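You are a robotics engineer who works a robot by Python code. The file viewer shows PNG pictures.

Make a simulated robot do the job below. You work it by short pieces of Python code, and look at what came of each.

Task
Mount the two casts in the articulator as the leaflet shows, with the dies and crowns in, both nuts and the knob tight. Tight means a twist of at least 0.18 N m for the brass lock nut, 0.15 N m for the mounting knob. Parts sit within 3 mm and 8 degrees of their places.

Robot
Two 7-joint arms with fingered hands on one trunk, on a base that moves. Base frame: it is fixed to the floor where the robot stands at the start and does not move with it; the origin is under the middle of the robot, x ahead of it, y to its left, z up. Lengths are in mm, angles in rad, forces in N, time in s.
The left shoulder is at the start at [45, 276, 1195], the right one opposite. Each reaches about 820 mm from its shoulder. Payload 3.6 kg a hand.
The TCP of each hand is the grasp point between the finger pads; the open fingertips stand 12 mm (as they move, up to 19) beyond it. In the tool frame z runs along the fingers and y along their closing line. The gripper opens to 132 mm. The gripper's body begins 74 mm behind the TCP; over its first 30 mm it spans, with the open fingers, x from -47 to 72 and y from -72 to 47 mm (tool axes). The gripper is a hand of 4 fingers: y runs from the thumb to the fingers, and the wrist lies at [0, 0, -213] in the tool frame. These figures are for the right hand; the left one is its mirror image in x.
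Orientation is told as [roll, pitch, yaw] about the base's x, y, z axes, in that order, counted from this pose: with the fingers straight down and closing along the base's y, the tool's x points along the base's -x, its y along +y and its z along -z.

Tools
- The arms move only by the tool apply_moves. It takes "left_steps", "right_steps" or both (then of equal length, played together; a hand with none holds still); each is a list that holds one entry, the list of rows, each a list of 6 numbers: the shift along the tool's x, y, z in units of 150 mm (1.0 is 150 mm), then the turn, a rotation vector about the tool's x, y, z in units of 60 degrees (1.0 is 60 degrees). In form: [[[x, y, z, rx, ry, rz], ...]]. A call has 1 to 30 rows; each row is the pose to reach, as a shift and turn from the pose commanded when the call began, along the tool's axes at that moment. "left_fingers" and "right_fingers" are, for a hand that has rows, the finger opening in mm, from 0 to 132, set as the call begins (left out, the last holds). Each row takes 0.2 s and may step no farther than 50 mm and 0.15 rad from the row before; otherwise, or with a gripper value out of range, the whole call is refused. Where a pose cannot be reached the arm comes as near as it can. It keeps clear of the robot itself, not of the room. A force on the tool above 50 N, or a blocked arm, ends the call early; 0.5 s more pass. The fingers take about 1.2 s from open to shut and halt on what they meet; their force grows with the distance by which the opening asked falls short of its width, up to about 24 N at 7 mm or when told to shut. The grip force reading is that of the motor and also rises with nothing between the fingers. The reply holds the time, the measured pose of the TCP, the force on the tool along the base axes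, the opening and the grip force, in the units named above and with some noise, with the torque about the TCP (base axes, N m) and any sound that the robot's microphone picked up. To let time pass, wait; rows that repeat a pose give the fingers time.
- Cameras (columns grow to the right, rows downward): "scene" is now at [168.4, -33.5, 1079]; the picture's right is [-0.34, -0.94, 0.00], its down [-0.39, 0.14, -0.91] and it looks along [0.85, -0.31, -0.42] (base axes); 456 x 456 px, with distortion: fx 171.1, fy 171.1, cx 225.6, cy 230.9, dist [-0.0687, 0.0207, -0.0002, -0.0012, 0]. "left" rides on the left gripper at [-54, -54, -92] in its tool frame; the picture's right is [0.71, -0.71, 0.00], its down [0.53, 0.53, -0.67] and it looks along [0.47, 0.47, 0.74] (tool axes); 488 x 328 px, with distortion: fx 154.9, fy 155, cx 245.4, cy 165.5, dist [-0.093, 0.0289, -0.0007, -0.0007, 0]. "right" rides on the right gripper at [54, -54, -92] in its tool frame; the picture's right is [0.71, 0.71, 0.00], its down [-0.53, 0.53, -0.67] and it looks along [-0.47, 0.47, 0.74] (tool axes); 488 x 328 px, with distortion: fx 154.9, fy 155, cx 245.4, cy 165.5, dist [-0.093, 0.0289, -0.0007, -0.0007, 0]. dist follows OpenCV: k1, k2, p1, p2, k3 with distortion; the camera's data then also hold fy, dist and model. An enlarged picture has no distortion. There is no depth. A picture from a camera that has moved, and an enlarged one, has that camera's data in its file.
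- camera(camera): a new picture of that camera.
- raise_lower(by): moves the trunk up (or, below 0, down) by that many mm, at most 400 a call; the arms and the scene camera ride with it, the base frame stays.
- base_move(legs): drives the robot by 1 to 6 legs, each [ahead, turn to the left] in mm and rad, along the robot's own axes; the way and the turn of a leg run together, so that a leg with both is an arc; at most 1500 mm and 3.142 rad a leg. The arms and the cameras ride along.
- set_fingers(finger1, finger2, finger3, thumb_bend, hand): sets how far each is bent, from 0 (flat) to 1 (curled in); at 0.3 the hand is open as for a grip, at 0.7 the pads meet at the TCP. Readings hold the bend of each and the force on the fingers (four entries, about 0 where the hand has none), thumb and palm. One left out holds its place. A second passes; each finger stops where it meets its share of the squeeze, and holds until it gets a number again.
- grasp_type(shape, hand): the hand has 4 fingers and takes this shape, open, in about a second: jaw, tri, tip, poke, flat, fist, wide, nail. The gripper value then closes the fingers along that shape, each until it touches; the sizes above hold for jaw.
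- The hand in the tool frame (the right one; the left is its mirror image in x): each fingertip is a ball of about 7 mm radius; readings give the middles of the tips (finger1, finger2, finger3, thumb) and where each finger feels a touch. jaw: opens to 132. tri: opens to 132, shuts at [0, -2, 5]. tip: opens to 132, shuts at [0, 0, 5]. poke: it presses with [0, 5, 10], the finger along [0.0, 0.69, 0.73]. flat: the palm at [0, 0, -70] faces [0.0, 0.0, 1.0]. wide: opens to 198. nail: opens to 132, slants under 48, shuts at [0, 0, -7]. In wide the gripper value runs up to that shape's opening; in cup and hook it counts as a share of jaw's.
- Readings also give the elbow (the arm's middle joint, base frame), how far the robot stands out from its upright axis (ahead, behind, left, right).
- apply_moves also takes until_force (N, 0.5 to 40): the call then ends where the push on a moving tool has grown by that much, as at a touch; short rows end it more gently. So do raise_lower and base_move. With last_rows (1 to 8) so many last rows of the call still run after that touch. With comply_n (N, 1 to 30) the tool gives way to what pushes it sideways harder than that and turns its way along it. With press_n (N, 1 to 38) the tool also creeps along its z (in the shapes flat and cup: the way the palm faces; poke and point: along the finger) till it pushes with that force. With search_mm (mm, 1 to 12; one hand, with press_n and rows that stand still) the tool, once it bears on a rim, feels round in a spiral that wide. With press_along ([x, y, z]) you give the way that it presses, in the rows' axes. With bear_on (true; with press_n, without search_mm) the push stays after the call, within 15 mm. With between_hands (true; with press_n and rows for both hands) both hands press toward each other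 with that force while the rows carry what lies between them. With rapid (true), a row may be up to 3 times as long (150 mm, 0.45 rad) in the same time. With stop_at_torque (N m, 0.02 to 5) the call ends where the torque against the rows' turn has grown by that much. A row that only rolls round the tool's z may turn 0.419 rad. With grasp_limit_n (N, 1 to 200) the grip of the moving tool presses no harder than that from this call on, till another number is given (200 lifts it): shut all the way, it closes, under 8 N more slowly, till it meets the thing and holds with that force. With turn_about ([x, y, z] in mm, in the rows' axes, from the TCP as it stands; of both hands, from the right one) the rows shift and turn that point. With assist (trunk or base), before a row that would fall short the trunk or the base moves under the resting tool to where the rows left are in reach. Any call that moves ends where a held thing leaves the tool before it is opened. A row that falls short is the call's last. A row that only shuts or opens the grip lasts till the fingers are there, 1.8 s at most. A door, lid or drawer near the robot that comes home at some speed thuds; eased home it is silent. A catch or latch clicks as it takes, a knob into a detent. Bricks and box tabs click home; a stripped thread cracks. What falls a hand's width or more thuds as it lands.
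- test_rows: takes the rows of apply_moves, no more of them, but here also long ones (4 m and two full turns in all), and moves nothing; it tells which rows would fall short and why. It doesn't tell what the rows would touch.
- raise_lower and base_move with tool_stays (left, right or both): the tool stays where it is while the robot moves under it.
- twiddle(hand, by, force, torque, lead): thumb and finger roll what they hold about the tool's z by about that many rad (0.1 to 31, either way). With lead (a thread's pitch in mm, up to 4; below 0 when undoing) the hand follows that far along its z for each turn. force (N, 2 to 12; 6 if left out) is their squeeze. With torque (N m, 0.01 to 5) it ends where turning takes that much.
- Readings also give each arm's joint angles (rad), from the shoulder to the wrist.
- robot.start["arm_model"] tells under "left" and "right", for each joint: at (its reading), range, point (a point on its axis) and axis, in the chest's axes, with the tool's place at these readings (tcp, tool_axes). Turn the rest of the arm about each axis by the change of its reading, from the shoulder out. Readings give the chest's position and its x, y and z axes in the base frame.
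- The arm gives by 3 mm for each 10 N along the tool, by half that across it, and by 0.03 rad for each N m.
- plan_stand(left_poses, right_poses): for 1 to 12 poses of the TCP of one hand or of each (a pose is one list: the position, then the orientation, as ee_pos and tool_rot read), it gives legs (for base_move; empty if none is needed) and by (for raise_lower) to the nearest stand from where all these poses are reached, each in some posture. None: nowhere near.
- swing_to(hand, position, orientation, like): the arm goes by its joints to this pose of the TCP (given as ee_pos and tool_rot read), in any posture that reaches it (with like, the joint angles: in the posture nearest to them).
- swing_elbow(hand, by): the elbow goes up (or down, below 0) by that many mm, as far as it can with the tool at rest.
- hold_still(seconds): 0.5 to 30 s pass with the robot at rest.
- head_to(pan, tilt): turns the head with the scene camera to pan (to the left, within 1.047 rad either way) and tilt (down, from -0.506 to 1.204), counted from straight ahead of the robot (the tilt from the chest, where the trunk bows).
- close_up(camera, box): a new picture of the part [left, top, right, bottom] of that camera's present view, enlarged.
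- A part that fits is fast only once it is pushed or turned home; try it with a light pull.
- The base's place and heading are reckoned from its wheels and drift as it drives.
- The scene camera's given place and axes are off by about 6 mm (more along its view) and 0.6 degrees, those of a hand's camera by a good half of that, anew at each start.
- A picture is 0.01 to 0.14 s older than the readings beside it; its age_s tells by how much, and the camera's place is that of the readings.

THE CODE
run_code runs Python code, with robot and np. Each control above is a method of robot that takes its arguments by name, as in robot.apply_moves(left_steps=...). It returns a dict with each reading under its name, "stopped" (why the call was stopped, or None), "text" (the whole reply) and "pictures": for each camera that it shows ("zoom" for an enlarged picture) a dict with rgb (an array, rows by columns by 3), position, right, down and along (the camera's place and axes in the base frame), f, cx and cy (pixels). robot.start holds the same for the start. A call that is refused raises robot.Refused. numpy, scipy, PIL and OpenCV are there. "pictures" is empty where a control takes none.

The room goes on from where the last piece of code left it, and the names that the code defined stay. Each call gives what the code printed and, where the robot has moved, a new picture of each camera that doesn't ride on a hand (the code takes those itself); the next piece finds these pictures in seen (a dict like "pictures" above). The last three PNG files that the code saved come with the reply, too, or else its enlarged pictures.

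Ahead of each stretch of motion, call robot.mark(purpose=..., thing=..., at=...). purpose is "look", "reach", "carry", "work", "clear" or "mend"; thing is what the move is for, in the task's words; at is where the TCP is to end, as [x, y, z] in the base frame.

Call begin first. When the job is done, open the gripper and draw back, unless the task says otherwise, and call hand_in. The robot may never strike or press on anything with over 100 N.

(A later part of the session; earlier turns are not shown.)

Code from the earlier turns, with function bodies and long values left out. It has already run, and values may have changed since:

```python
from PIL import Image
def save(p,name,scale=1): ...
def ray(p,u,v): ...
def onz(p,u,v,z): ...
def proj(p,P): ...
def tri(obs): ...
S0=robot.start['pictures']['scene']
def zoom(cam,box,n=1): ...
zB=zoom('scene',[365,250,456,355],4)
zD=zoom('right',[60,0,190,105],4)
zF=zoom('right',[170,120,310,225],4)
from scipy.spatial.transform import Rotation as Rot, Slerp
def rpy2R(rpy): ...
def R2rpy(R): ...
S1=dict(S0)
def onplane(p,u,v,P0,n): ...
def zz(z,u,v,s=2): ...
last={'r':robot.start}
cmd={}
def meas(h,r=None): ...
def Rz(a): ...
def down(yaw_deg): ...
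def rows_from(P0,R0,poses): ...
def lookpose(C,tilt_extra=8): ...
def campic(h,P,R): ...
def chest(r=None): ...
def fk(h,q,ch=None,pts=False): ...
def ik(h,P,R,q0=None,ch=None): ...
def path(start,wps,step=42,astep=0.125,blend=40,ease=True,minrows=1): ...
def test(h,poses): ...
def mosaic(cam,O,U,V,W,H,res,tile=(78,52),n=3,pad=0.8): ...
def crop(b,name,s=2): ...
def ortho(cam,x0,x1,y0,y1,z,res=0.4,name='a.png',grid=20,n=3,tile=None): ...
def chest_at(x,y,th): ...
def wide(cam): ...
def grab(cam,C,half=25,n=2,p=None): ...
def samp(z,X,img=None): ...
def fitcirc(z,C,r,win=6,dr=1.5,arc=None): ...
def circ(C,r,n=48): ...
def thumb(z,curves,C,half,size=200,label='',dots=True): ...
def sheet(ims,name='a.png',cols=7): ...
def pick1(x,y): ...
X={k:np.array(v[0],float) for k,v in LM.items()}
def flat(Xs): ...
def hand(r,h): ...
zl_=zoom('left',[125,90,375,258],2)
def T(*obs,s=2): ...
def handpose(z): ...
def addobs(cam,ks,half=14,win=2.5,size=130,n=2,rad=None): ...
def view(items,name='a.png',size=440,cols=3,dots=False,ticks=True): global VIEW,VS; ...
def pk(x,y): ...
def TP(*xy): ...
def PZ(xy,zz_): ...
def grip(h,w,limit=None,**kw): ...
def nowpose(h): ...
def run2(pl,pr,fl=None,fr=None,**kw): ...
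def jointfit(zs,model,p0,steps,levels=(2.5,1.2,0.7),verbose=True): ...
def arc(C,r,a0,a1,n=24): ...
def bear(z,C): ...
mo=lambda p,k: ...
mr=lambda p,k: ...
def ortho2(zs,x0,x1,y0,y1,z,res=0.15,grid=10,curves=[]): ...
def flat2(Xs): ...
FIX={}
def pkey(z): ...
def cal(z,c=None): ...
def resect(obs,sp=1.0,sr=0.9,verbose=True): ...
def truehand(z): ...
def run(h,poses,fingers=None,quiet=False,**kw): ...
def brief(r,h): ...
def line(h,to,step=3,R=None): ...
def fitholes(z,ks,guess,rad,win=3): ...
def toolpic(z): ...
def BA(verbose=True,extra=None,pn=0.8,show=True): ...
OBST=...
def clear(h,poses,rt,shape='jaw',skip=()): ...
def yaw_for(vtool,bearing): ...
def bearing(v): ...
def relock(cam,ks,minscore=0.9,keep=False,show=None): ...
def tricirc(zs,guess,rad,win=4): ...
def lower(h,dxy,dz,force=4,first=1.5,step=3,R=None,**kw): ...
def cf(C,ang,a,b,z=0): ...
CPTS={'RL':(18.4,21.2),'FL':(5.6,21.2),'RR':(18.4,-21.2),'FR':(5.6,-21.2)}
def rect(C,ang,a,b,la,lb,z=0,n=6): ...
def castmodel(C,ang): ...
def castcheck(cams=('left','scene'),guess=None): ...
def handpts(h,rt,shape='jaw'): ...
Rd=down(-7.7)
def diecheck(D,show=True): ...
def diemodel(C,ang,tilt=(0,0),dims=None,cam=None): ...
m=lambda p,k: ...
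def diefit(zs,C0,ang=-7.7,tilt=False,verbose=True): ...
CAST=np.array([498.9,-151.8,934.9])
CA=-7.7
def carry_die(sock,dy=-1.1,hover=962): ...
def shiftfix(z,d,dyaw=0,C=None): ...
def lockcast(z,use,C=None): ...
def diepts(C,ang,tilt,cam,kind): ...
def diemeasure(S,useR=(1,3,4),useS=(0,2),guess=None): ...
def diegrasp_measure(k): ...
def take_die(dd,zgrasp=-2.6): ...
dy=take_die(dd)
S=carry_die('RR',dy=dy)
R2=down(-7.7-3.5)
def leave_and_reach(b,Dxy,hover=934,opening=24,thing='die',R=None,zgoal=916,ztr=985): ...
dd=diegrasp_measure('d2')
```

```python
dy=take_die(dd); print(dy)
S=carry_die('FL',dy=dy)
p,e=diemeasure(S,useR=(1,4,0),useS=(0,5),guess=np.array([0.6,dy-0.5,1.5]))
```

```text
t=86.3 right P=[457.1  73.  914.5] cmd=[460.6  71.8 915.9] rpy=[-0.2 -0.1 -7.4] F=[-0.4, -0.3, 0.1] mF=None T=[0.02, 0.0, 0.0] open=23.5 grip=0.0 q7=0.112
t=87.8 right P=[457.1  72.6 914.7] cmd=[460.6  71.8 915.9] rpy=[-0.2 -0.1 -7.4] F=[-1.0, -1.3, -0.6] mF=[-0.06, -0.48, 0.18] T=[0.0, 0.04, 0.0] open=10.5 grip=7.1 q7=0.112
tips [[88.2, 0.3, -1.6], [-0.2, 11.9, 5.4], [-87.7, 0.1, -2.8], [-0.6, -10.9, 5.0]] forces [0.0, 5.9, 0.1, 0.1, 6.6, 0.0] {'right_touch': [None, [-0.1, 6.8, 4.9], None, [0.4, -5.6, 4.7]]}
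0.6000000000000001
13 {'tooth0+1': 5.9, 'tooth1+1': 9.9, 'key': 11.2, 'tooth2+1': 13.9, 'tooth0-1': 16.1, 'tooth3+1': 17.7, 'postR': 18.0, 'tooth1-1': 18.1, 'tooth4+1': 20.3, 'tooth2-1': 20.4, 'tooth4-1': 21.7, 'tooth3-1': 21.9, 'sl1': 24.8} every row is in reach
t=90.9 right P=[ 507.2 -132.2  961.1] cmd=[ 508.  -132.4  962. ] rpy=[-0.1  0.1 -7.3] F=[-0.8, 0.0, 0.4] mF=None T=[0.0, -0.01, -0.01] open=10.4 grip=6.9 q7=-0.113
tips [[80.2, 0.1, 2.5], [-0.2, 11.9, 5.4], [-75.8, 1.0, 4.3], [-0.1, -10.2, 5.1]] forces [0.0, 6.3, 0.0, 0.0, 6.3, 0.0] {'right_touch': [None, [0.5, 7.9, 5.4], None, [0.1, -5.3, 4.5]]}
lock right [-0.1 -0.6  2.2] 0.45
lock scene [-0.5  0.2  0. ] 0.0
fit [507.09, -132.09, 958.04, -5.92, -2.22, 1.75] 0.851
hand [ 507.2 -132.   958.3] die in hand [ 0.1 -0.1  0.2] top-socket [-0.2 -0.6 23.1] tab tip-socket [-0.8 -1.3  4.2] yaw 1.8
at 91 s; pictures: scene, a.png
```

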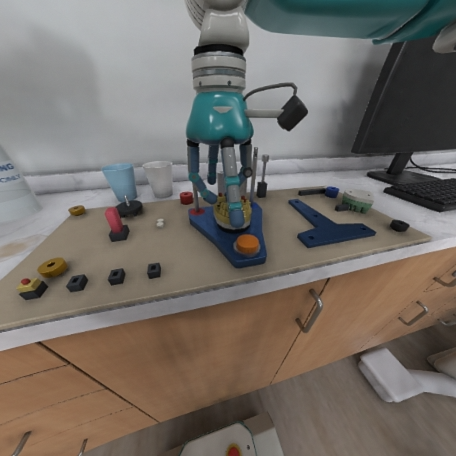

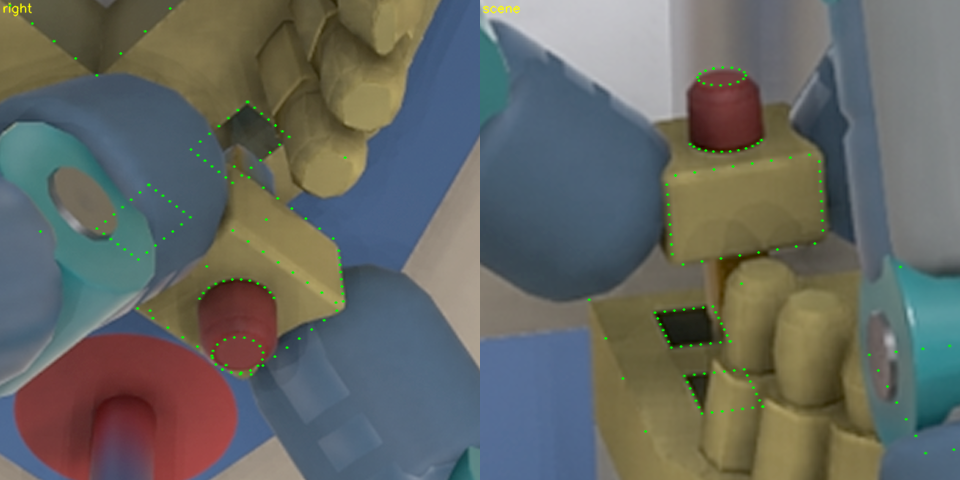

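```python
r=lower('right',[0.5,0.9],18,force=3,first=1.5,step=2.5,R=down(-8.7))
p,e=diemeasure(S,useR=(1,4,0),useS=(0,5),guess=np.array([0.4,dy-0.5,1.0]))
```

```text
t=93.1 right P=[ 507.6 -129.8  947.6] cmd=[ 508.5 -131.5  947.5] rpy=[-0.2  0.1 -8.4] F=[0.0, -0.2, 2.4] mF=None T=[-0.06, -0.01, 0.03] open=10.6 grip=7.2 q7=-0.099
   stopped in row 8 (right hand): the force on the tool changed by as much as was asked; the commanded pose now lies on the row's line, as far along as the tool got
went down 14.5
tips [[80.2, 0.1, 2.5], [-0.2, 11.9, 5.4], [-75.8, 1.0, 4.3], [-0.1, -10.2, 5.1]] forces [0.0, 6.4, 0.1, 0.0, 8.8, 0.1] {'right_touch': [None, [-0.3, 8.6, 5.1], None, [0.2, -6.7, 7.0]]}
lock right [ 4.8  1.4 -4.4] -1.64
lock scene [ 1.8 -0.8  0. ] 0.0
fit [500.9, -130.89, 951.33, -15.17, 3.38, 0.74] 0.58
hand [ 500.7 -131.7  951.9] die in hand [-0.1  0.8  0.5] top-socket [-6.4  0.6 16.4] tab tip-socket [-6.6  1.8 -2.5] yaw -7.5
at 93 s; pictures: scene, a.png
```

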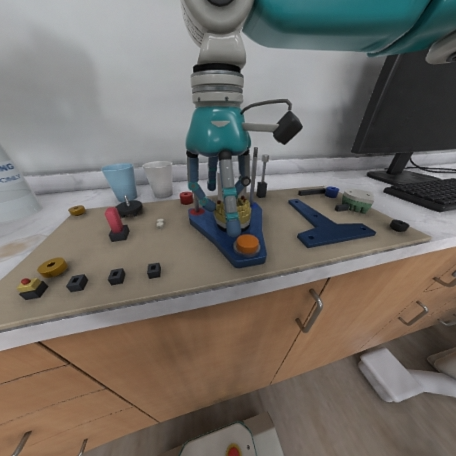

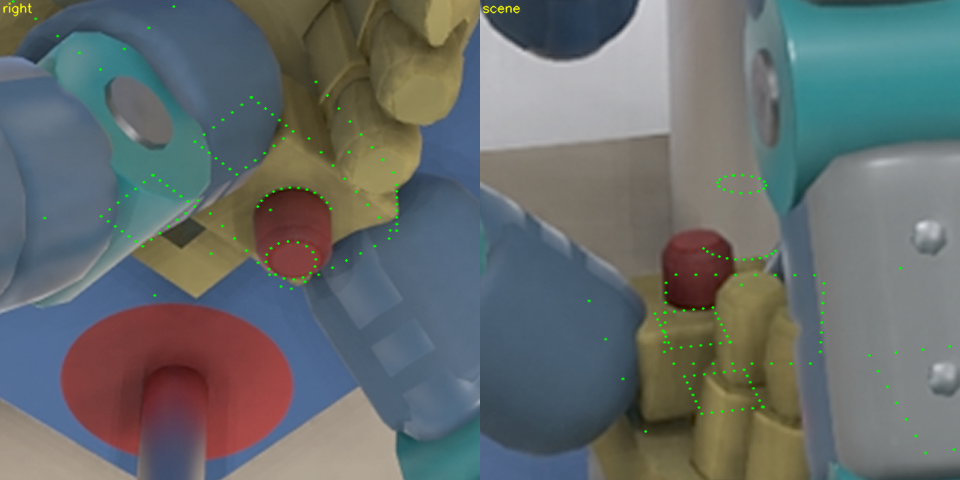

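```python
FIX.clear()
r=leave_and_reach(21.2,X['d1'][:2]+[3.4,0.3],opening=21)
dd=diegrasp_measure('d1')
```

```text
14 {'tooth0-1': 5.1, 'tooth1-1': 9.0, 'tooth0+1': 10.0} right hand would fall short: row 12, 13, 14 (row 12: the arm would meet the robot's body; short by 20.0 mm and 0.0 rad; no clear posture reaches the last pose from here; it does with the tool turned by [0.209, 0.157, 0.0] rad about the base axes; with assist the robot looks for a place from which the rows are in reach)
Traceback (most recent call last):
  File "code76", line 3, in <module>
    r=leave_and_reach(21.2,X['d1'][:2]+[3.4,0.3],opening=21)
  File "code73", line 7, in leave_and_reach
    assert 'every' in t and min([v for k,v in c.items() if not k.startswith(('tooth','die'))],default=99)>4
           ^^^^^^^^^^^^^^^^^^^^^^^^^^^^^^^^^^^^^^^^^^^^^^^^^^^^^^^^^^^^^^^^^^^^^^^^^^^^^^^^^^^^^^^^^^^^^^^^
AssertionError
at 93 s; pictures: scene
```

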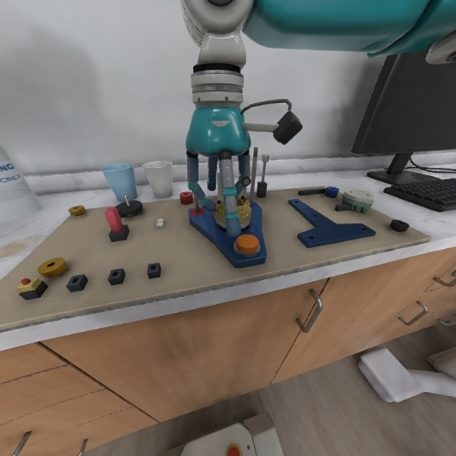

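```python
Sw=cal(wide('scene')); Rw=campic('right',np.array([544,-285,1066.]),down(-70))
print('monitor corner',tri([(Sw,351,143),(Rw,132,209)]),'top',onplane(Sw,417,0,tri([(Sw,351,143),(Rw,132,209)])[0],np.array([0,1.,0])))
print('keyboard',onz(Sw,383,183,900),onz(Sw,433,203,890),onz(Rw,104,158,900),onz(Rw,37,106,895))
print('monitor foot',onz(Sw,366,166,892),onz(Rw,119,200,892))
zs_=grab('scene',[590,-470,900],45,3)
view([(zD,[590,-470,900],45),(zs_,[590,-470,900],45)],size=480)
Image.fromarray(ortho2([zD],530,630,-510,-410,901,res=0.15,grid=10)).save('b.png')
```

```text
monitor corner (array([ 604. , -539.5, 1011.2]), [1.0, 1.0]) top [ 590.5 -539.5 1231.5]
keyboard [ 558.3 -691.2  900. ] [ 428.7 -680.4  890. ] [ 528.1 -632.9  900. ] [ 403.8 -628.6  895. ]
monitor foot [ 748.9 -908.5  892. ] [ 656.3 -769.4  892. ]
at 93 s; pictures: a.png, b.png
```

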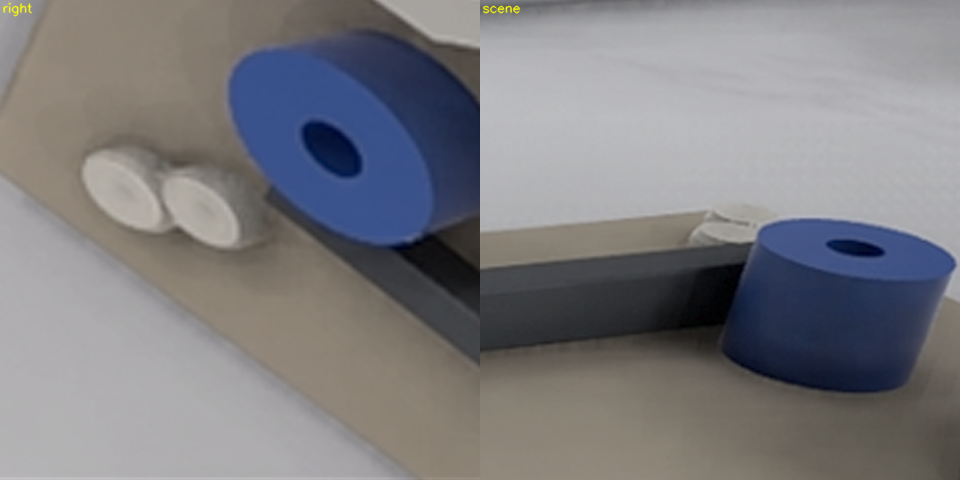

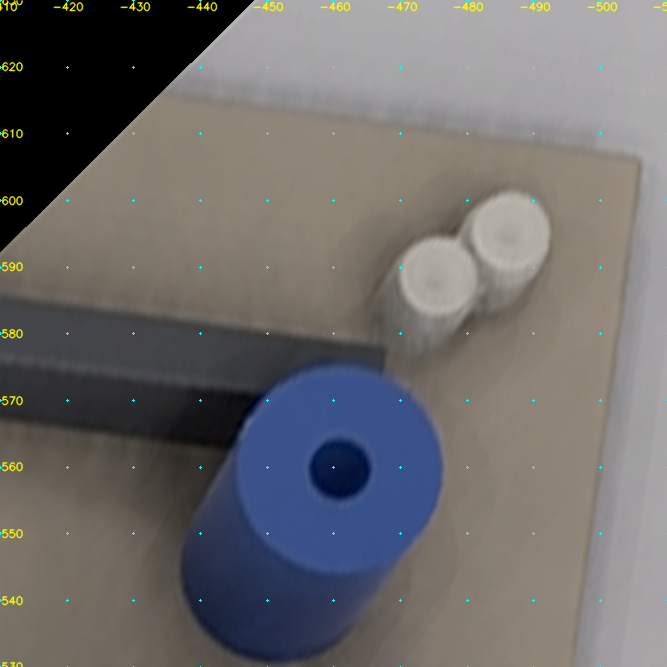

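```python
print('LL',tri([(S0,328,185),(S1,182,176),(Sw,351,143)]),tri([(S0,328,185),(Rw,132,209)]))
print('UL',tri([(S0,350,84),(S1,178,85)]))
print('LR',ray(S1,256,168)[1], 'keyboard corner',tri([(S0,400,231),(S1,237,204),(Sw,433,203)]),tri([(S0,355,214),(S1,213,197),(Sw,383,183)]))
z=zoom('scene',[330,0,456,215],2); z['cam']='scene'; save(z,'a.png',2)
p=wide('right'); save(p,'b.png',1.5)
```

```text
LL (array([ 645.5, -614.6,  985.6]), [12.8, 7.1, 19.6]) (array([ 634.9, -611.7,  975.6]), [0.6, 0.6])
UL (array([ 737.6, -737.7, 1326.9]), [0.2, 0.2])
LR [ 0.4 -0.9 -0.1] keyboard corner (array([ 422.7, -692.6,  877. ]), [15.1, 6.3, 13.2]) (array([ 570. , -721.6,  879.8]), [9.5, 3.9, 12.4])
at 93 s; pictures: a.png, b.png
```

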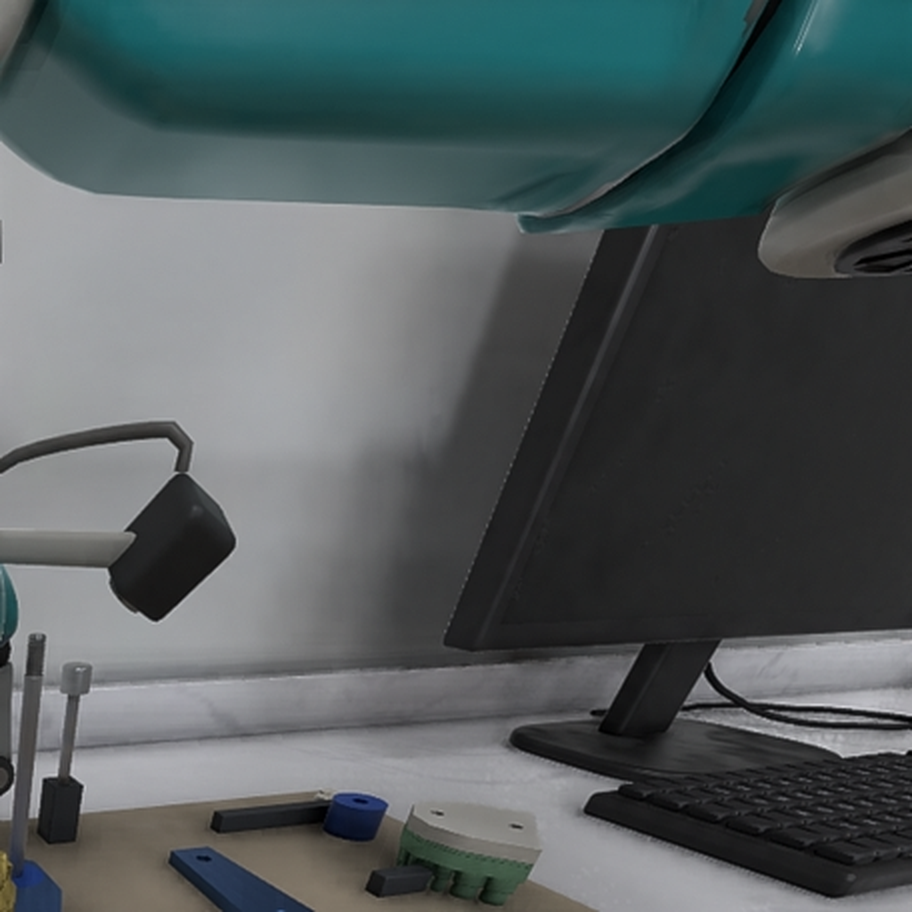

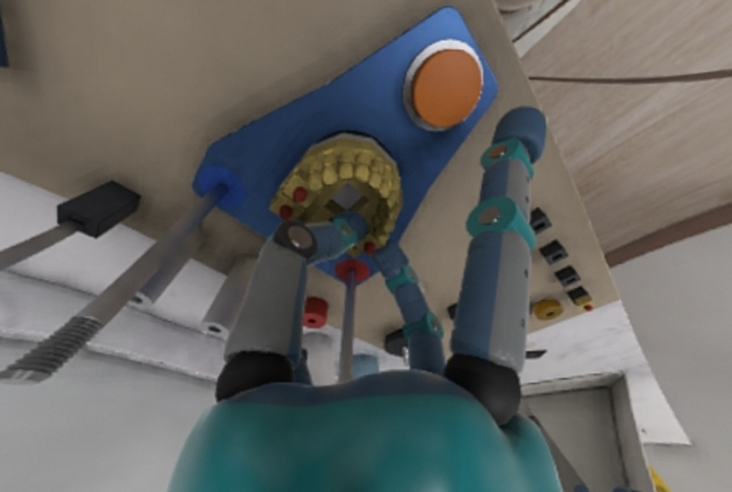

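```python
OBST['monitor']=(625,-625,20,1400); OBST['ucast']=(484,-449,36,928)
robot.mark(purpose='reach',thing='die',at=[464,116,915])
r=robot.grasp_type(shape='tip',hand='left'); last['r']=r
P,R0=cmd['right']; w1=cf(CAST,CA,-62,15); Rc=down(-58); C2=np.array([592,-481.])
pr=[(P+[0,0,0.8],R0),(P+[0,0,2],R0),(P+[0,0,12],R0)]
pr+=path(pr[-1],[([P[0],P[1],985],R0),([w1[0],w1[1],992],Rd),([425,-290,995],down(-15)),([560,-460,985],Rc),([C2[0],C2[1],975],Rc),([C2[0],C2[1],935],Rc)],step=44,blend=35)
D=X['d1']+[1.3,0,0]
pl=path(cmd['left'],[([D[0],D[1],1000],Rd),([D[0],D[1],934],Rd)],step=30,astep=0.11,blend=40)
print(len(pr),clear('right',pr[2:],18,'tip'),test('right',pr)); print(len(pl),clear('left',pl,19,'tip'),test('left',pl))
```

```text
19 {'tooth0-1': 5.5, 'tooth0+1': 9.2, 'tooth1-1': 9.3, 'tooth1+1': 12.0, 'tooth2-1': 13.3, 'tooth2+1': 14.8, 'tooth3-1': 17.1, 'tooth3+1': 17.5, 'postR': 18.3, 'postB': 18.4, 'tooth4+1': 19.0, 'tooth4-1': 19.0, 'sl1': 23.7} every row is in reach
18 {} every row is in reach
at 94 s; pictures: scene
```

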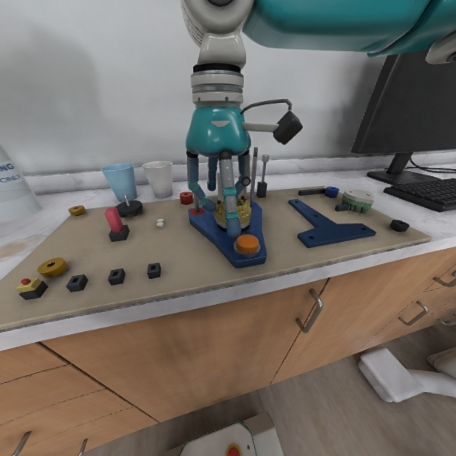

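```python
r=run2(pl+[pl[-1]],pr+[pr[-1]],fl=23,fr=21); hand(r,'left'); hand(r,'right')
def diegrasp_measure(k,h='right',marks=('orP','redmark','redcol','nutN')):
    D=X[k]+[0.6,0.4,0]; relock(h,list(marks)); relock('scene',['orP','armA','armC','redmark'])
    zs=[grab(h,D-[0,0,5],22),grab('scene',D-[0,0,5],22)]; P,R=truehand(zs[0]); cp=[cal(z)['position'] for z in zs]
    m=lambda p,i:diemodel([p[0],p[1],911.4],p[2],cam=cp[i])
    p=jointfit(zs[:1],m,[D[0],D[1],-7.7],[1.5,1.5,3]); print('hand',P,'die-hand',np.r_[p[:2],911.4]-P)
    items=[(z,D-[0,0,8],18,m(p,i)) for i,z in enumerate(zs)]
    items.append((grab('scene',CAST+[5,0,8],38),CAST+[5,0,8],36,[circ(cf(CAST,CA,*ab,13.1),2,10) for ab in CPTS.values()]))
    view(items,size=420,dots=True); return np.r_[p[:2],911.4]-P
dd=diegrasp_measure('d1','left',['nutN'])
```

```text
t=98.5 left P=[464.7 114.6 930.4] cmd=[464.3 115.6 934. ] rpy=[-0.2  0.2 -7.7] F=[-0.7, -0.8, 0.0] mF=None T=[-0.01, 0.0, 0.02] open=23.3 grip=0.0 q7=-0.01
t=98.5 right P=[ 591.6 -479.9  934.1] cmd=[ 592. -481.  935.] rpy=[  0.   -0.2 -57.6] F=[-0.2, -0.1, 0.3] mF=None T=[0.0, 0.03, -0.01] open=21.5 grip=0.0 q7=-0.271
tips [[-96.1, 0.0, -9.6], [-0.1, 17.4, 5.1], [95.8, -0.3, -10.2], [-0.7, -18.0, 5.4]] forces [0.0, 0.0, 0.0, 0.0, 0.0, 0.0] {}
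tips [[95.0, -0.3, -9.3], [-0.2, 16.9, 5.3], [-96.0, 0.5, -10.3], [0.4, -16.7, 4.8]] forces [0.1, 0.0, 0.1, 0.0, 0.1, 0.0] {}
   left nutN [ 1.1 -0.   0. ] 13.83 1.49 
resect left [ 0.8  0.5  0.3 -0.2  0.3  0. ] res mm [0.03]
   scene orP [-0.3 -0.6  0. ] 15.1 1.68 
   scene armA [-0.3 -0.3  0. ] 4.64 1.5 
   scene armC [-0.3 -0.5  0. ] 3.97 1.51 
   scene redmark [-0.8  0.1  0. ] 14.48 1.35 
resect scene [-0.5  0.1  0.4  0.3  0.1  0.4] res mm [0.23, 0.15, 0.11, 0.15]
fit [464.76, 116.37, -7.76] 0.491
hand [464.5 115.4 930.4] die-hand [  0.3   1.  -19. ]
at 99 s; pictures: scene, a.png
```

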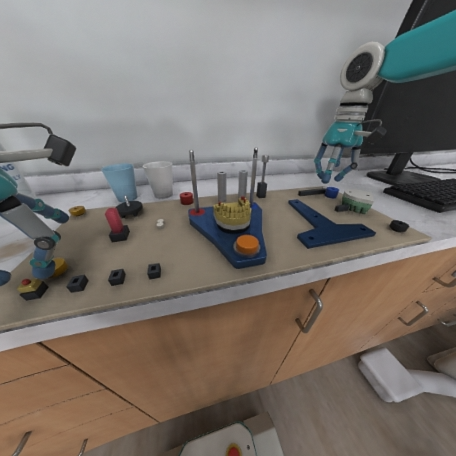

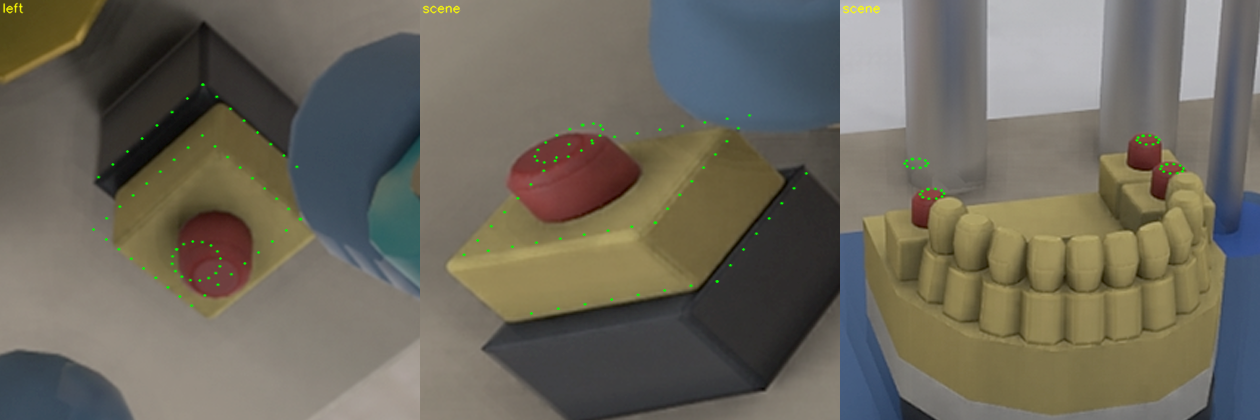

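```python
def multifit(zs,m,p0,steps,offs):
    import io,contextlib
    best=None
    for o in offs:
        buf=io.StringIO()
        with contextlib.redirect_stdout(buf): p=jointfit(zs,m,np.array(p0,float)+np.r_[o,np.zeros(len(p0)-len(o))],steps,levels=(2.0,0.9))
        s=float(buf.getvalue().split()[-1])
        if best is None or s>best[0]: best=(s,p)
    print('best',best[1].round(2).tolist(),best[0]); return best[1]
OFFS=[(0,0),(1.5,0),(-1.5,0),(0,1.5),(0,-1.5)]
D=X['d1']; zs=[grab('left',D-[0,0,5],22),grab('scene',D-[0,0,5],22)]; P,R=truehand(zs[0]); cp=[cal(z)['position'] for z in zs]
m=lambda p,i:diemodel([p[0],p[1],911.4],p[2],cam=cp[i])
p=multifit(zs[:1],m,[D[0],D[1]+0.7,-7.7],[1,1,2],OFFS); dd=np.r_[p[:2],911.4]-P; print(dd)
view([(z,D-[0,0,8],18,m(p,i)) for i,z in enumerate(zs)],size=400,dots=True)
```

```text
best [462.45, 116.75, -7.59] 0.697
[ -2.    1.4 -19. ]
at 99 s; pictures: a.png
```

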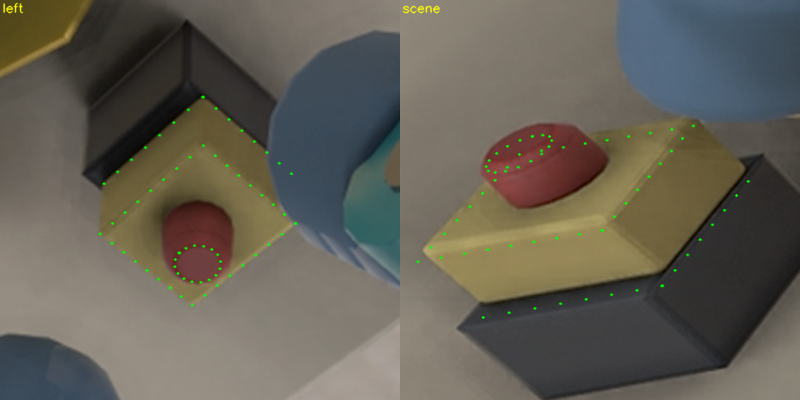

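```python
def take_die(dd,zgrasp=-2.6,h='right'):
    P=cmd[h][0]; G=P+[dd[0],dd[1],dd[2]-zgrasp]
    r=run(h,[([G[0],G[1],G[2]+11],Rd),([G[0],G[1],G[2]+3.5],Rd),(G,Rd)]); assert max(r[h+'_finger forces'])<1,r[h+'_finger forces']
    r=grip(h,0,7); assert 8<r[h+'_opening']<13
    t=r[h+'_touch']; return (t[1][1]+t[3][1])/2
dy=take_die([-1.6,1.0,-18.6],h='left')
h='left'; S=cf(CAST,CA,*CPTS['RL']); P=cmd[h][0]; tg=S-Rd@np.array([0,dy,0])+[0.3,-0.6,0]; w1=cf(CAST,CA,-58,21.2)
pp=[(P+[0,0,6],Rd),(P+[0,0,16],Rd)]; pp+=path(pp[-1],[([P[0],P[1],995],Rd),([w1[0],w1[1],1000],Rd),([tg[0],tg[1],995],Rd),([tg[0],tg[1],962.5],Rd)],step=36,blend=30)
c=clear(h,pp,11,'tip'); t=test(h,pp); print(len(pp),c,t); print('seated',clear(h,[([tg[0],tg[1],946],Rd)]*2,11,'tip').get('postB'))
c2=clear.__call__(h,pp+[([tg[0],tg[1],945],Rd)],11,'tip'); print({k:v for k,v in c2.items() if 'post' in k})
assert min(c.values())>3 and 'every' in t
robot.mark(purpose='carry',thing='die',at=[float(tg[0]),float(tg[1]),946])
r=run(h,pp+[pp[-1]]); hand(r,h)
zr1=grab(h,S+[0,0,12],24,3); zs1=grab('scene',S+[0,0,12],24,3); zrc=grab(h,CAST,45,3); zsc=grab('scene',CAST,45,3)
view([(zr1,S+[0,0,12],22),(zs1,S+[0,0,12],22),(zrc,CAST,45,castmodel(CAST,CA)),(zsc,CAST,45,castmodel(CAST,CA))],size=480,dots=True,cols=2)
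```

```text
t=99.4 left P=[463.2 115.5 915.8] cmd=[462.7 116.6 918. ] rpy=[-0.2  0.3 -7.7] F=[0.6, 0.7, -0.7] mF=None T=[-0.01, 0.01, 0.0] open=23.3 grip=0.1 q7=-0.009
t=100.9 left P=[463.4 115.9 915.8] cmd=[462.7 116.6 918. ] rpy=[-0.1  0.2 -7.7] F=[-0.4, 0.4, -0.5] mF=[0.3, 0.39, 0.06] T=[-0.02, 0.0, -0.01] open=10.0 grip=7.2 q7=-0.009
tips [[-88.1, 0.0, -3.9], [-0.5, 11.6, 6.1], [87.9, -0.3, -2.9], [-0.4, -10.2, 5.1]] forces [0.0, 6.4, 0.0, 0.1, 5.4, 0.1] {'left_touch': [None, [-0.4, 6.4, 4.9], None, [0.4, -5.8, 4.7]]}
15 {'tooth0+1': 15.8, 'sl1': 17.1, 'postR': 17.6, 'tooth1+1': 21.2, 'tooth0-1': 22.8} every row is in reach
seated 11.6
{'postR': 8.5, 'postB': 10.8}
t=104.4 left P=[ 522.8 -136.8  959.5] cmd=[ 520.2 -134.2  962.5] rpy=[-0.1  0.  -7.7] F=[0.4, 0.3, -0.9] mF=None T=[0.01, 0.02, -0.03] open=10.0 grip=6.3 q7=-0.157
tips [[-75.5, 0.9, 3.8], [-0.5, 11.6, 6.1], [75.1, 0.2, 3.8], [0.1, -10.9, 4.7]] forces [0.0, 5.9, 0.0, 0.0, 6.0, 0.1] {'left_touch': [None, [0.5, 7.4, 4.8], None, [-0.2, -5.0, 5.4]]}
at 104 s; pictures: scene, a.png
```

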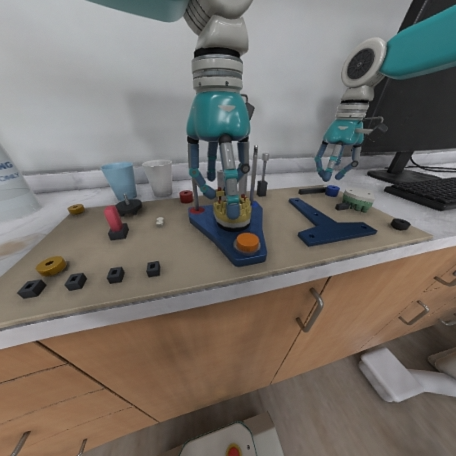

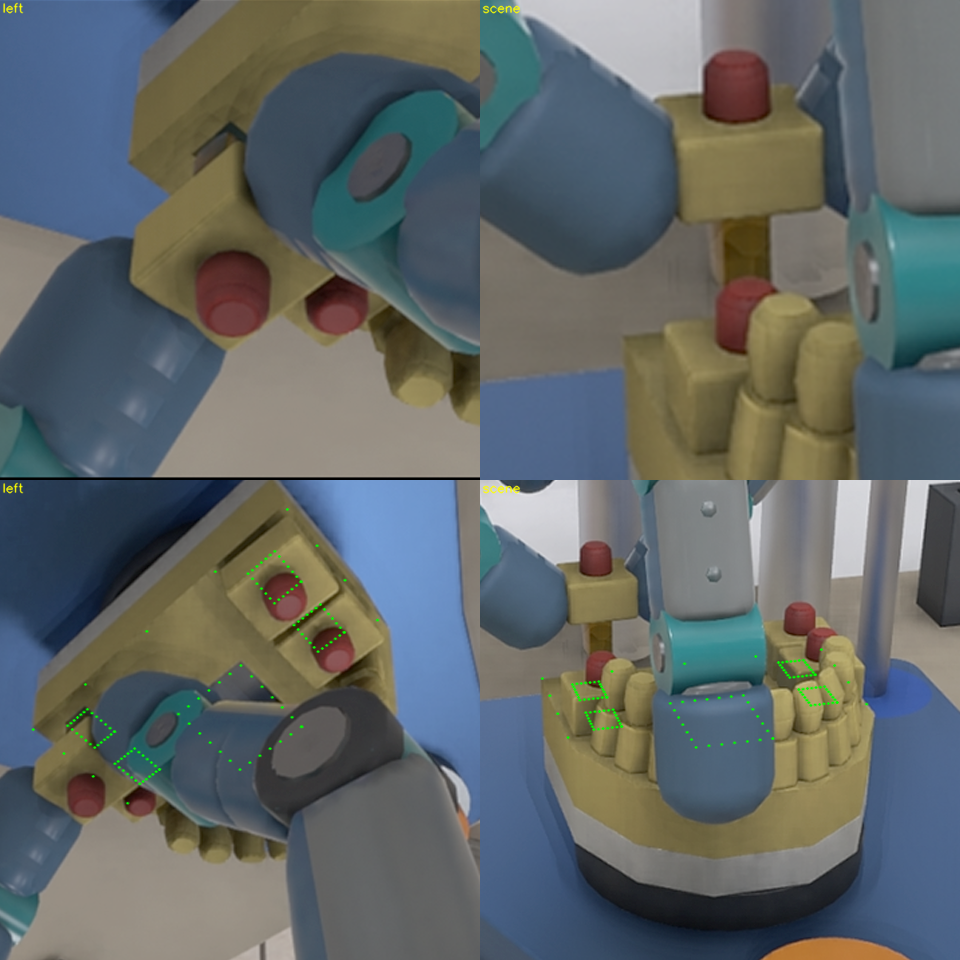

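```python
def RS(items):
    ob=[]
    for Q,xy in items: z,u,v=pk(*xy); ob.append((z,np.array(Q,float),u,v))
    FIX.pop(pkey(ob[0][0]),None); resect(ob,sp=2,sr=1)
W=lambda a,b,z=0:cf(CAST,CA,a,b,z)
RS([(W(26,29.1),(131,163)),(W(22,18.55),(232,122)),(W(22,23.85),(193,153)),(W(18.4,-21.2,13.1),(286,607)),(W(5.6,-21.2,13.1),(334,660))])
RS([(W(26,29.1),(625,338)),(W(18.4,-21.2,13.1),(800,607)),(W(5.6,21.2,13.1),(752,286))])
Q,e=TP((233,317),(736,57)); print('stump top - socket',Q-S,e,'hand',truehand(zr1)[0])
Q,e=TP((243,181),(796,104)); print('rear right top corner',Q-W(18.4+5.6,21.2-6.3),e)
Q,e=TP((227,345),(677,141)); print('front left top corner',Q-W(18.4-5.6,21.2+6.3),e)
z,u,v=pk(746,219); print('tab lateral (scene)',onplane(cal(z),u,v,S+[-3.1,0,0],np.array([1.,0,0]))-S)
```

```text
resect left [ 0.2  1.1 -0.3  0.9 -0.6  3.4] res mm [0.4, 0.22, 0.13, 0.3, 0.26]
resect scene [-0.3  0.   0.1  0.2  0.2  0.3] res mm [0.17, 0.06, 0.18]
stump top - socket [ 2.7 -2.9 28.2] [0.0, 0.0] hand [ 522.4 -136.4  959.4]
rear right top corner [ 2.4 -3.2 21.2] [0.0, 0.0]
front left top corner [ 3.2 -2.8 22.8] [0.2, 0.2]
tab lateral (scene) [-3.1 -1.4 15.2]
at 104 s; pictures: none, as the robot has not moved
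```

```python
P=cmd[h][0]; r=run(h,[(P+[-2.7,2.9,-0.7],Rd),(P+[-2.7,2.9,-2],Rd)])
zr1=grab(h,S+[0,0,12],24,3); zs1=grab('scene',S+[0,0,12],24,3); zrc=grab(h,CAST,45,3); zsc=grab('scene',CAST,45,3)
view([(zr1,S+[0,0,12],22),(zs1,S+[0,0,12],22),(zrc,CAST,45,castmodel(CAST,CA)),(zsc,CAST,45,castmodel(CAST,CA))],size=480,dots=True,cols=2)
```

```text
t=105.3 left P=[ 519.8 -133.8  957.3] cmd=[ 517.5 -131.3  960.5] rpy=[-0.1  0.  -7.7] F=[-0.6, 0.0, 0.2] mF=None T=[-0.01, -0.01, 0.0] open=10.0 grip=6.6 q7=-0.141
at 105 s; pictures: scene, a.png
```

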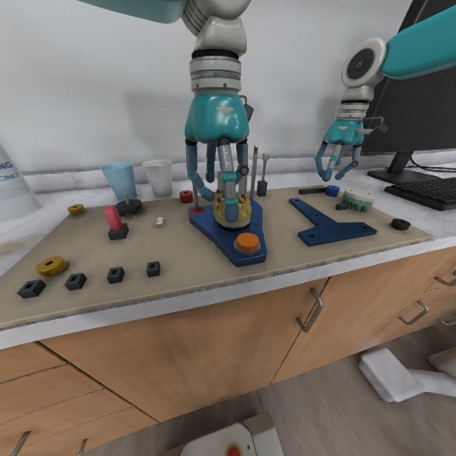

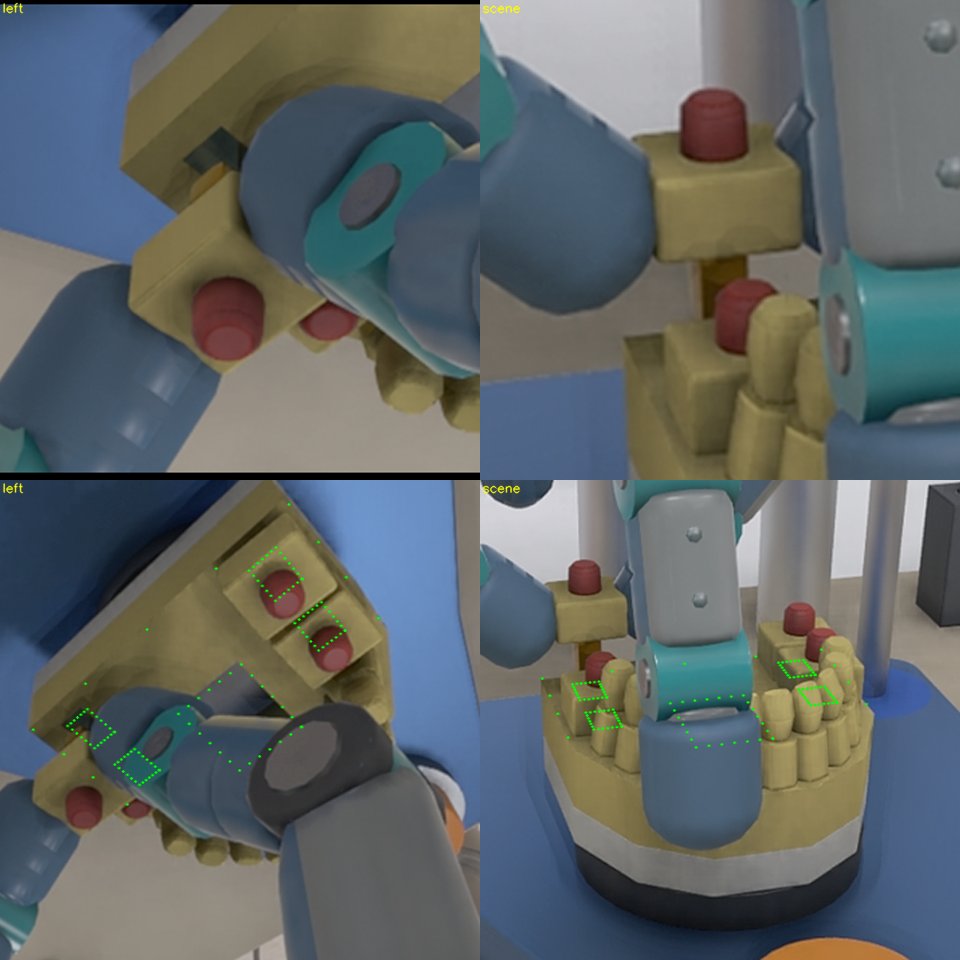

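```python
RS([(W(26,29.1),(120,167)),(W(22,18.55),(222,127)),(W(22,23.85),(183,159)),(W(18.4,-21.2,13.1),(283,605)),(W(5.6,-21.2,13.1),(332,659))])
RS([(W(26,29.1),(625,338)),(W(18.4,-21.2,13.1),(800,607)),(W(5.6,21.2,13.1),(752,286))])
Q,e=TP((228,342),(713,95)); d=Q-S; print('stump top - socket',d,e,'hand',truehand(zr1)[0])
if np.linalg.norm(d[:2])<1.2:
    r=lower('left',-d[:2]+[0.1,0],16,force=3,first=1.0,step=2.5)
    zr1=grab(h,S+[0,0,12],24,3); zs1=grab('scene',S+[0,0,12],24,3)
    view([(zr1,S+[0,0,10],22),(zs1,S+[0,0,10],22,[circ(S+[0,0,13.1],2,12)])],size=400,dots=True)
```

```text
resect left [ 1.1  0.6  0.5  0.8 -0.5  2.5] res mm [0.26, 0.23, 0.16, 0.22, 0.28]
resect scene [-0.3 -0.   0.1  0.2  0.2  0.3] res mm [0.16, 0.06, 0.17]
stump top - socket [-0.2  0.4 26.1] [0.1, 0.1] hand [ 519.3 -133.1  957.1]
t=107.0 left P=[ 519.1 -133.3  947. ] cmd=[ 517.9 -131.6  946.9] rpy=[-0.2  0.  -7.7] F=[-0.8, -0.5, 2.5] mF=None T=[0.0, 0.0, 0.03] open=10.2 grip=7.2 q7=-0.145
   stopped in row 6 (left hand): the force on the tool changed by as much as was asked; the commanded pose now lies on the row's line, as far along as the tool got
went down 13.6
tips [[-75.5, 0.9, 3.8], [-0.5, 11.6, 6.1], [75.1, 0.2, 3.8], [0.4, -10.1, 4.0]] forces [0.0, 6.9, 0.0, 0.1, 9.3, 0.1] {'left_touch': [None, [-0.1, 7.8, 5.5], None, [0.3, -6.6, 7.0]]}
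at 107 s; pictures: scene, a.png
```

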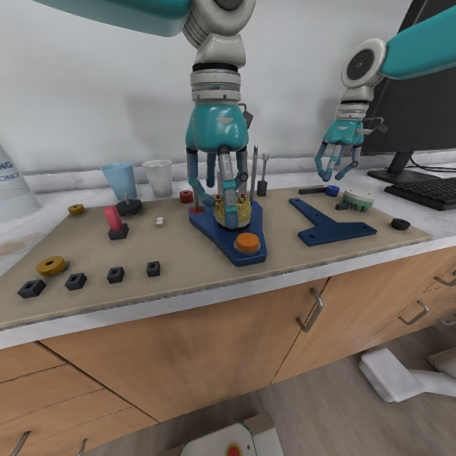

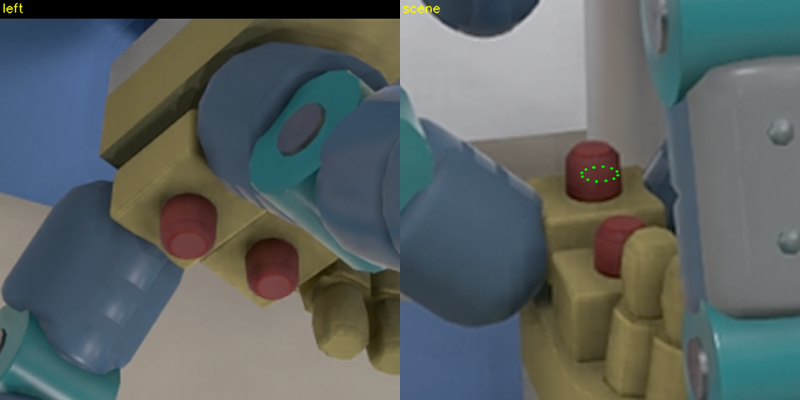

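```python
relock('right',['bluecol','uc1','uc2']); relock('scene',['orP','armA','armC','nutN'])
C1=np.array([571,-27,898.]); C2=np.array([592,-481,898.])
zc2=grab('right',C2,22,3); zc1=grab('scene',C1,22,3); zc2s=grab('scene',C2,25,3)
view([(zc2,C2,20),(zc2s,C2,20),(zc1,C1,20),(zB,C1,20),(zl_,C1,20),(zF,C1,20)],size=440)
```

```text
right bluecol [-1.3  2.2  0. ] 15.1 1.85 
resect right [-1.7  1.3  0.7 -0.4 -0.4 -0.1] res mm [0.06]
   scene orP [-0.3 -0.7  0. ] 15.11 1.66 
   scene armA [-0.2 -0.5  0. ] 4.64 1.52 
   scene armC [-0.4 -0.6  0. ] 4.01 1.51 
   scene nutN [-1.2 -0.2  0. ] 13.73 1.47 
resect scene [-0.7  0.1  0.6  0.4  0.2  0.5] res mm [0.24, 0.22, 0.18, 0.07]
at 107 s; pictures: a.png
```

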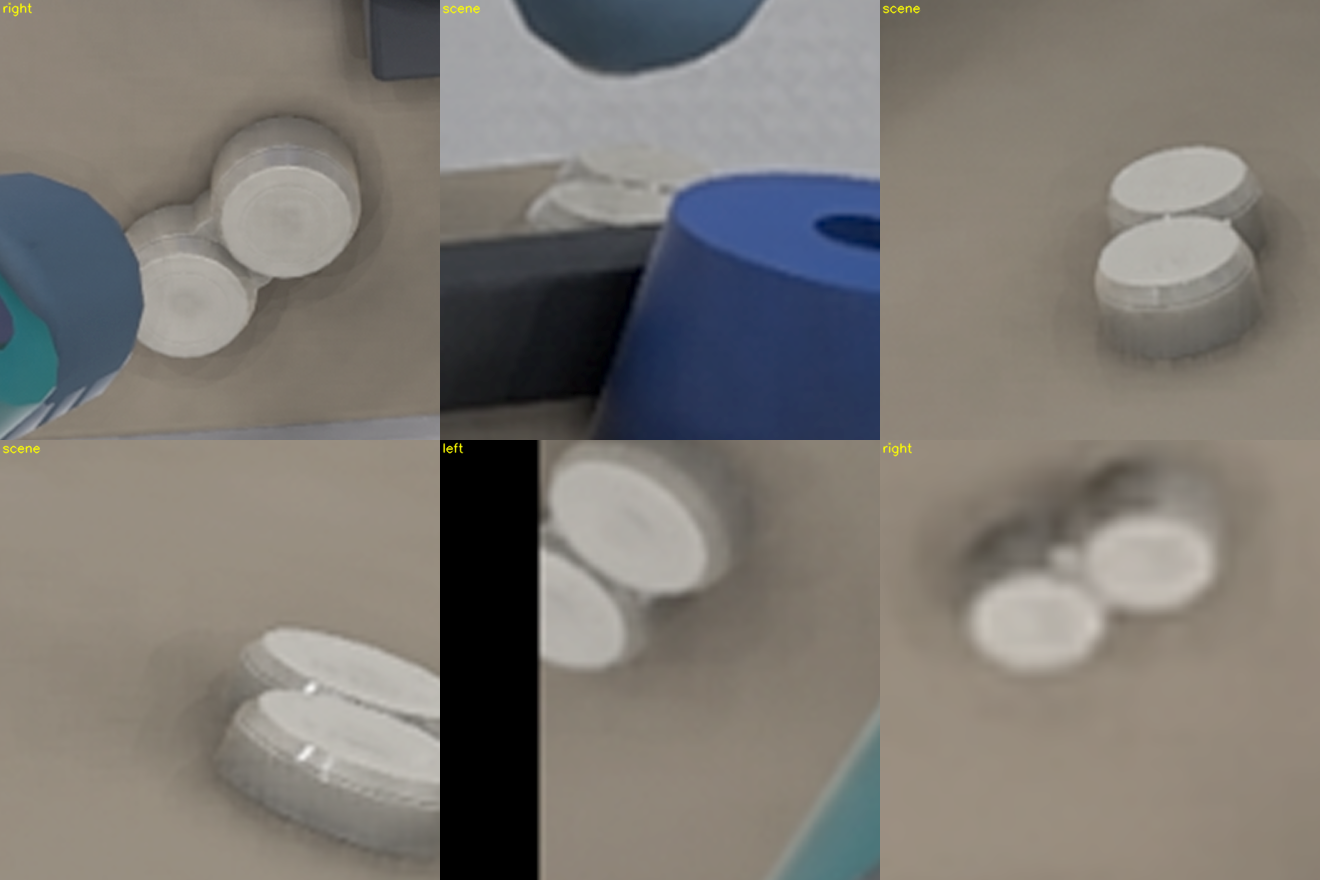

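```python
print(TP((1166,251),(630,527)),TP((1166,251),(1150,565)),TP((1180,180),(1037,620)))
def crownmodel(C,ang,tilt=(0,0),cam=None,hh=None):
    cv=[]; hh=CH if hh is None else hh
    for s in(1,-1):
        c=cf([0,0,0],ang,s*6.4,0); cv.append(circ(c,5.6,32))
    if cam is not None:
        d=cam-np.array(C); b=bearing(d); s=np.sign(cf([0,0,0],ang,1,0)@d); c=cf([0,0,0],ang,s*6.4,0); cv.append(arc(c-[0,0,hh],6.4,b-60,b+60,16))
    Rm=Rot.from_rotvec([tilt[0]/57.3,tilt[1]/57.3,0]).as_matrix(); return [c@Rm.T+np.array(C) for c in cv]
CH=8
a_,b_=PZ((1166,251),901.3),PZ((1180,180),901.3); print(a_,b_)
p1=jointfit([zc1],lambda p,k:crownmodel([p[0],p[1],893.3+p[3]],p[2],cam=cal(zc1)['position'],hh=p[3]),[*((a_+b_)/2)[:2],bearing(b_-a_),8],[1,1,3,.5])
a_,b_=PZ((287,221),901.3),PZ((185,305),901.3); print(a_,b_)
p2=jointfit([zc2],lambda p,k:crownmodel([p[0],p[1],893.3+p[3]],p[2],cam=cal(zc2)['position'],hh=p[3]),[*((a_+b_)/2)[:2],bearing(b_-a_),8],[1,1,3,.5])
print(truehand(zc2)[0],cmd['right'][0])
view([(z,C,18,crownmodel([p[0],p[1],893.3+p[3]],p[2],cam=cal(z)['position'],hh=p[3])) for z,C,p in[(zc1,C1,p1),(zc2,C2,p2)]],size=400,dots=True)
```

```text
(array([555.9, -32.8, 902.2]), [0.2, 0.2]) (array([558.2, -32.9, 900. ]), [0.8, 0.8]) (array([570.5, -35.1, 900. ]), [0.9, 0.9])
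[557.2 -32.5 901.3] [569.7 -34.5 901.3]
fit [562.22, -33.61, -7.57, 8.75] 0.886
[ 591.4 -474.8  901.3] [ 598.2 -485.7  901.3]
fit [594.54, -480.1, -56.84, 8.73] 0.657
[ 591.9 -480.8  934.3] [ 592. -481.  935.]
at 107 s; pictures: a.png
```

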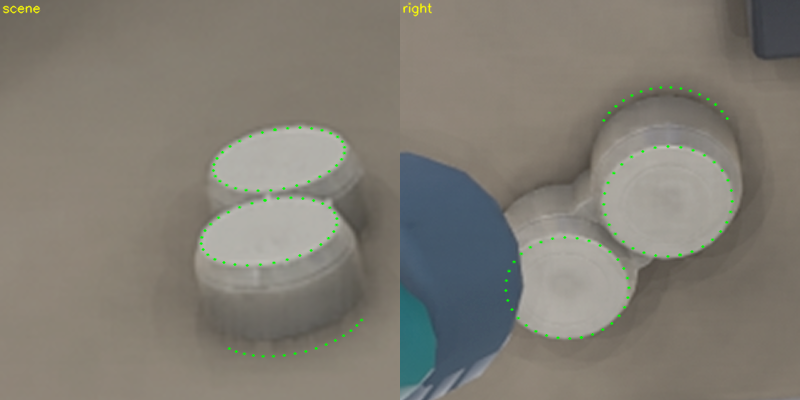

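```python
CH=7.2
P,R0=cmd['left']; C1=np.array([565,-33.5])
pl=[(P+[0,0,0.8],R0),(P+[0,0,2],R0),(P+[0,0,12],R0)]
pl+=path(pl[-1],[([P[0],P[1],1060],R0),([C1[0]-1.5,C1[1]+1.5,1060],Rd),([C1[0]-1.5,C1[1]+1.5,926],Rd)],step=42,blend=35)
Rc=down(-57.1); G=cmd['right'][0]+[3.5,0.5,0]
pr=[cmd['right']]*6+path(cmd['right'],[([G[0],G[1],925],Rc),([G[0],G[1],912],Rc)],step=5,blend=5)
c=clear('left',pl[2:],17,'tip'); print(len(pl),c,test('left',pl),len(pr))
assert min(v for k,v in c.items() if 'tooth' not in k)>4
robot.mark(purpose='reach',thing='crowns',at=[float(G[0]),float(G[1]),905])
r=run2(pl+[pl[-1]],pr,fl=21); hand(r,'left'); hand(r,'right')
relock('right',['bluecol']); relock('left',['redmark','orP','nutN']); relock('scene',['orP','armA','armC','nutN'])
C1=np.array([565,-33.5,900.5]); C2=np.array([595.5,-480.3,900.5])
zc2=grab('right',C2,22,3); zc1=grab('left',C1,22,3); zsd=grab('scene',CAST+[5,0,8],38)
out=[]
for z,C,a in[(zc1,C1,-7.6),(zc2,C2,-56.8)]:
    p=multifit([z],lambda p,k:crownmodel([p[0],p[1],900.5],p[2]),[C[0],C[1],a],[1,1,3],OFFS); P,R=truehand(z); print(z['cam'],P,np.degrees(R2rpy(R)),'crown-hand',np.r_[p[:2],900.5]-P); out.append((z,C,20,crownmodel([p[0],p[1],900.5],p[2],cam=cal(z)['position'])))
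view(out+[(zsd,CAST+[5,0,8],36,[circ(cf(CAST,CA,*ab,13.1),2,10) for ab in CPTS.values()])],size=420,dots=True)
```

```text
13 {'postR': 12.4, 'tooth0-1': 13.2, 'key': 13.2, 'tooth0+1': 14.5, 'postB': 15.5, 'tooth1-1': 18.1, 'tooth1+1': 19.2, 'sl1': 19.7, 'tooth2-1': 22.5, 'tooth2+1': 23.3} every row is in reach 13
t=111.0 left P=[564.4 -33.4 926.8] cmd=[563.5 -32.  926. ] rpy=[-0.1  0.  -7.7] F=[-0.6, -0.2, -0.2] mF=None T=[0.0, 0.0, 0.02] open=21.2 grip=0.0 q7=-0.236
t=111.0 right P=[ 595.3 -480.9  911. ] cmd=[ 595.5 -480.5  912. ] rpy=[ -0.1  -0.1 -56.8] F=[0.7, -0.7, 0.1] mF=None T=[0.0, 0.02, 0.02] open=21.5 grip=0.1 q7=-0.297
tips [[-95.7, -0.5, -8.9], [-0.2, 16.8, 5.6], [96.4, -0.5, -9.3], [0.2, -16.9, 5.1]] forces [0.1, 0.0, 0.1, 0.1, 0.0, 0.0] {}
tips [[95.0, -0.3, -9.3], [-0.2, 16.9, 5.3], [-96.0, 0.5, -10.3], [0.4, -16.7, 4.8]] forces [0.0, 0.1, 0.0, 0.0, 0.0, 0.0] {}
   right bluecol [-1.7  0.5  0. ] 15.01 1.83 
resect right [-0.2  1.4  0.5 -0.3 -0.1  0. ] res mm [0.04]
   left redmark [ 0.7 -0.6  0. ] 14.35 2.02 
   left orP [ 2.1 -3.   0. ] 14.6 0.72 dropped
   left nutN [-0.1 -1.1  0. ] 13.51 1.47 
resect left [ 0.1  0.7  0.3  0.1 -0.6  1. ] res mm [0.07, 0.06]
   scene orP [-0.3 -0.6  0. ] 15.1 1.68 
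   scene armA [-0.3 -0.4  0. ] 4.65 1.52 
   scene armC [-0.5 -0.4  0. ] 3.98 1.53 
   scene nutN [-1.2 -0.2  0. ] 13.73 1.5 
resect scene [-0.6  0.1  0.6  0.4  0.2  0.5] res mm [0.23, 0.19, 0.15, 0.07]
best [564.77, -33.67, -8.18] 0.73
left [563.9 -31.8 924.8] [-0.  -0.  -7.8] crown-hand [  0.8  -1.9 -24.3]
best [595.63, -480.28, -57.71] 0.726
right [ 595.5 -480.7  911.2] [ -0.1  -0.1 -56.9] crown-hand [  0.1   0.4 -10.7]
at 111 s; pictures: scene, a.png
```

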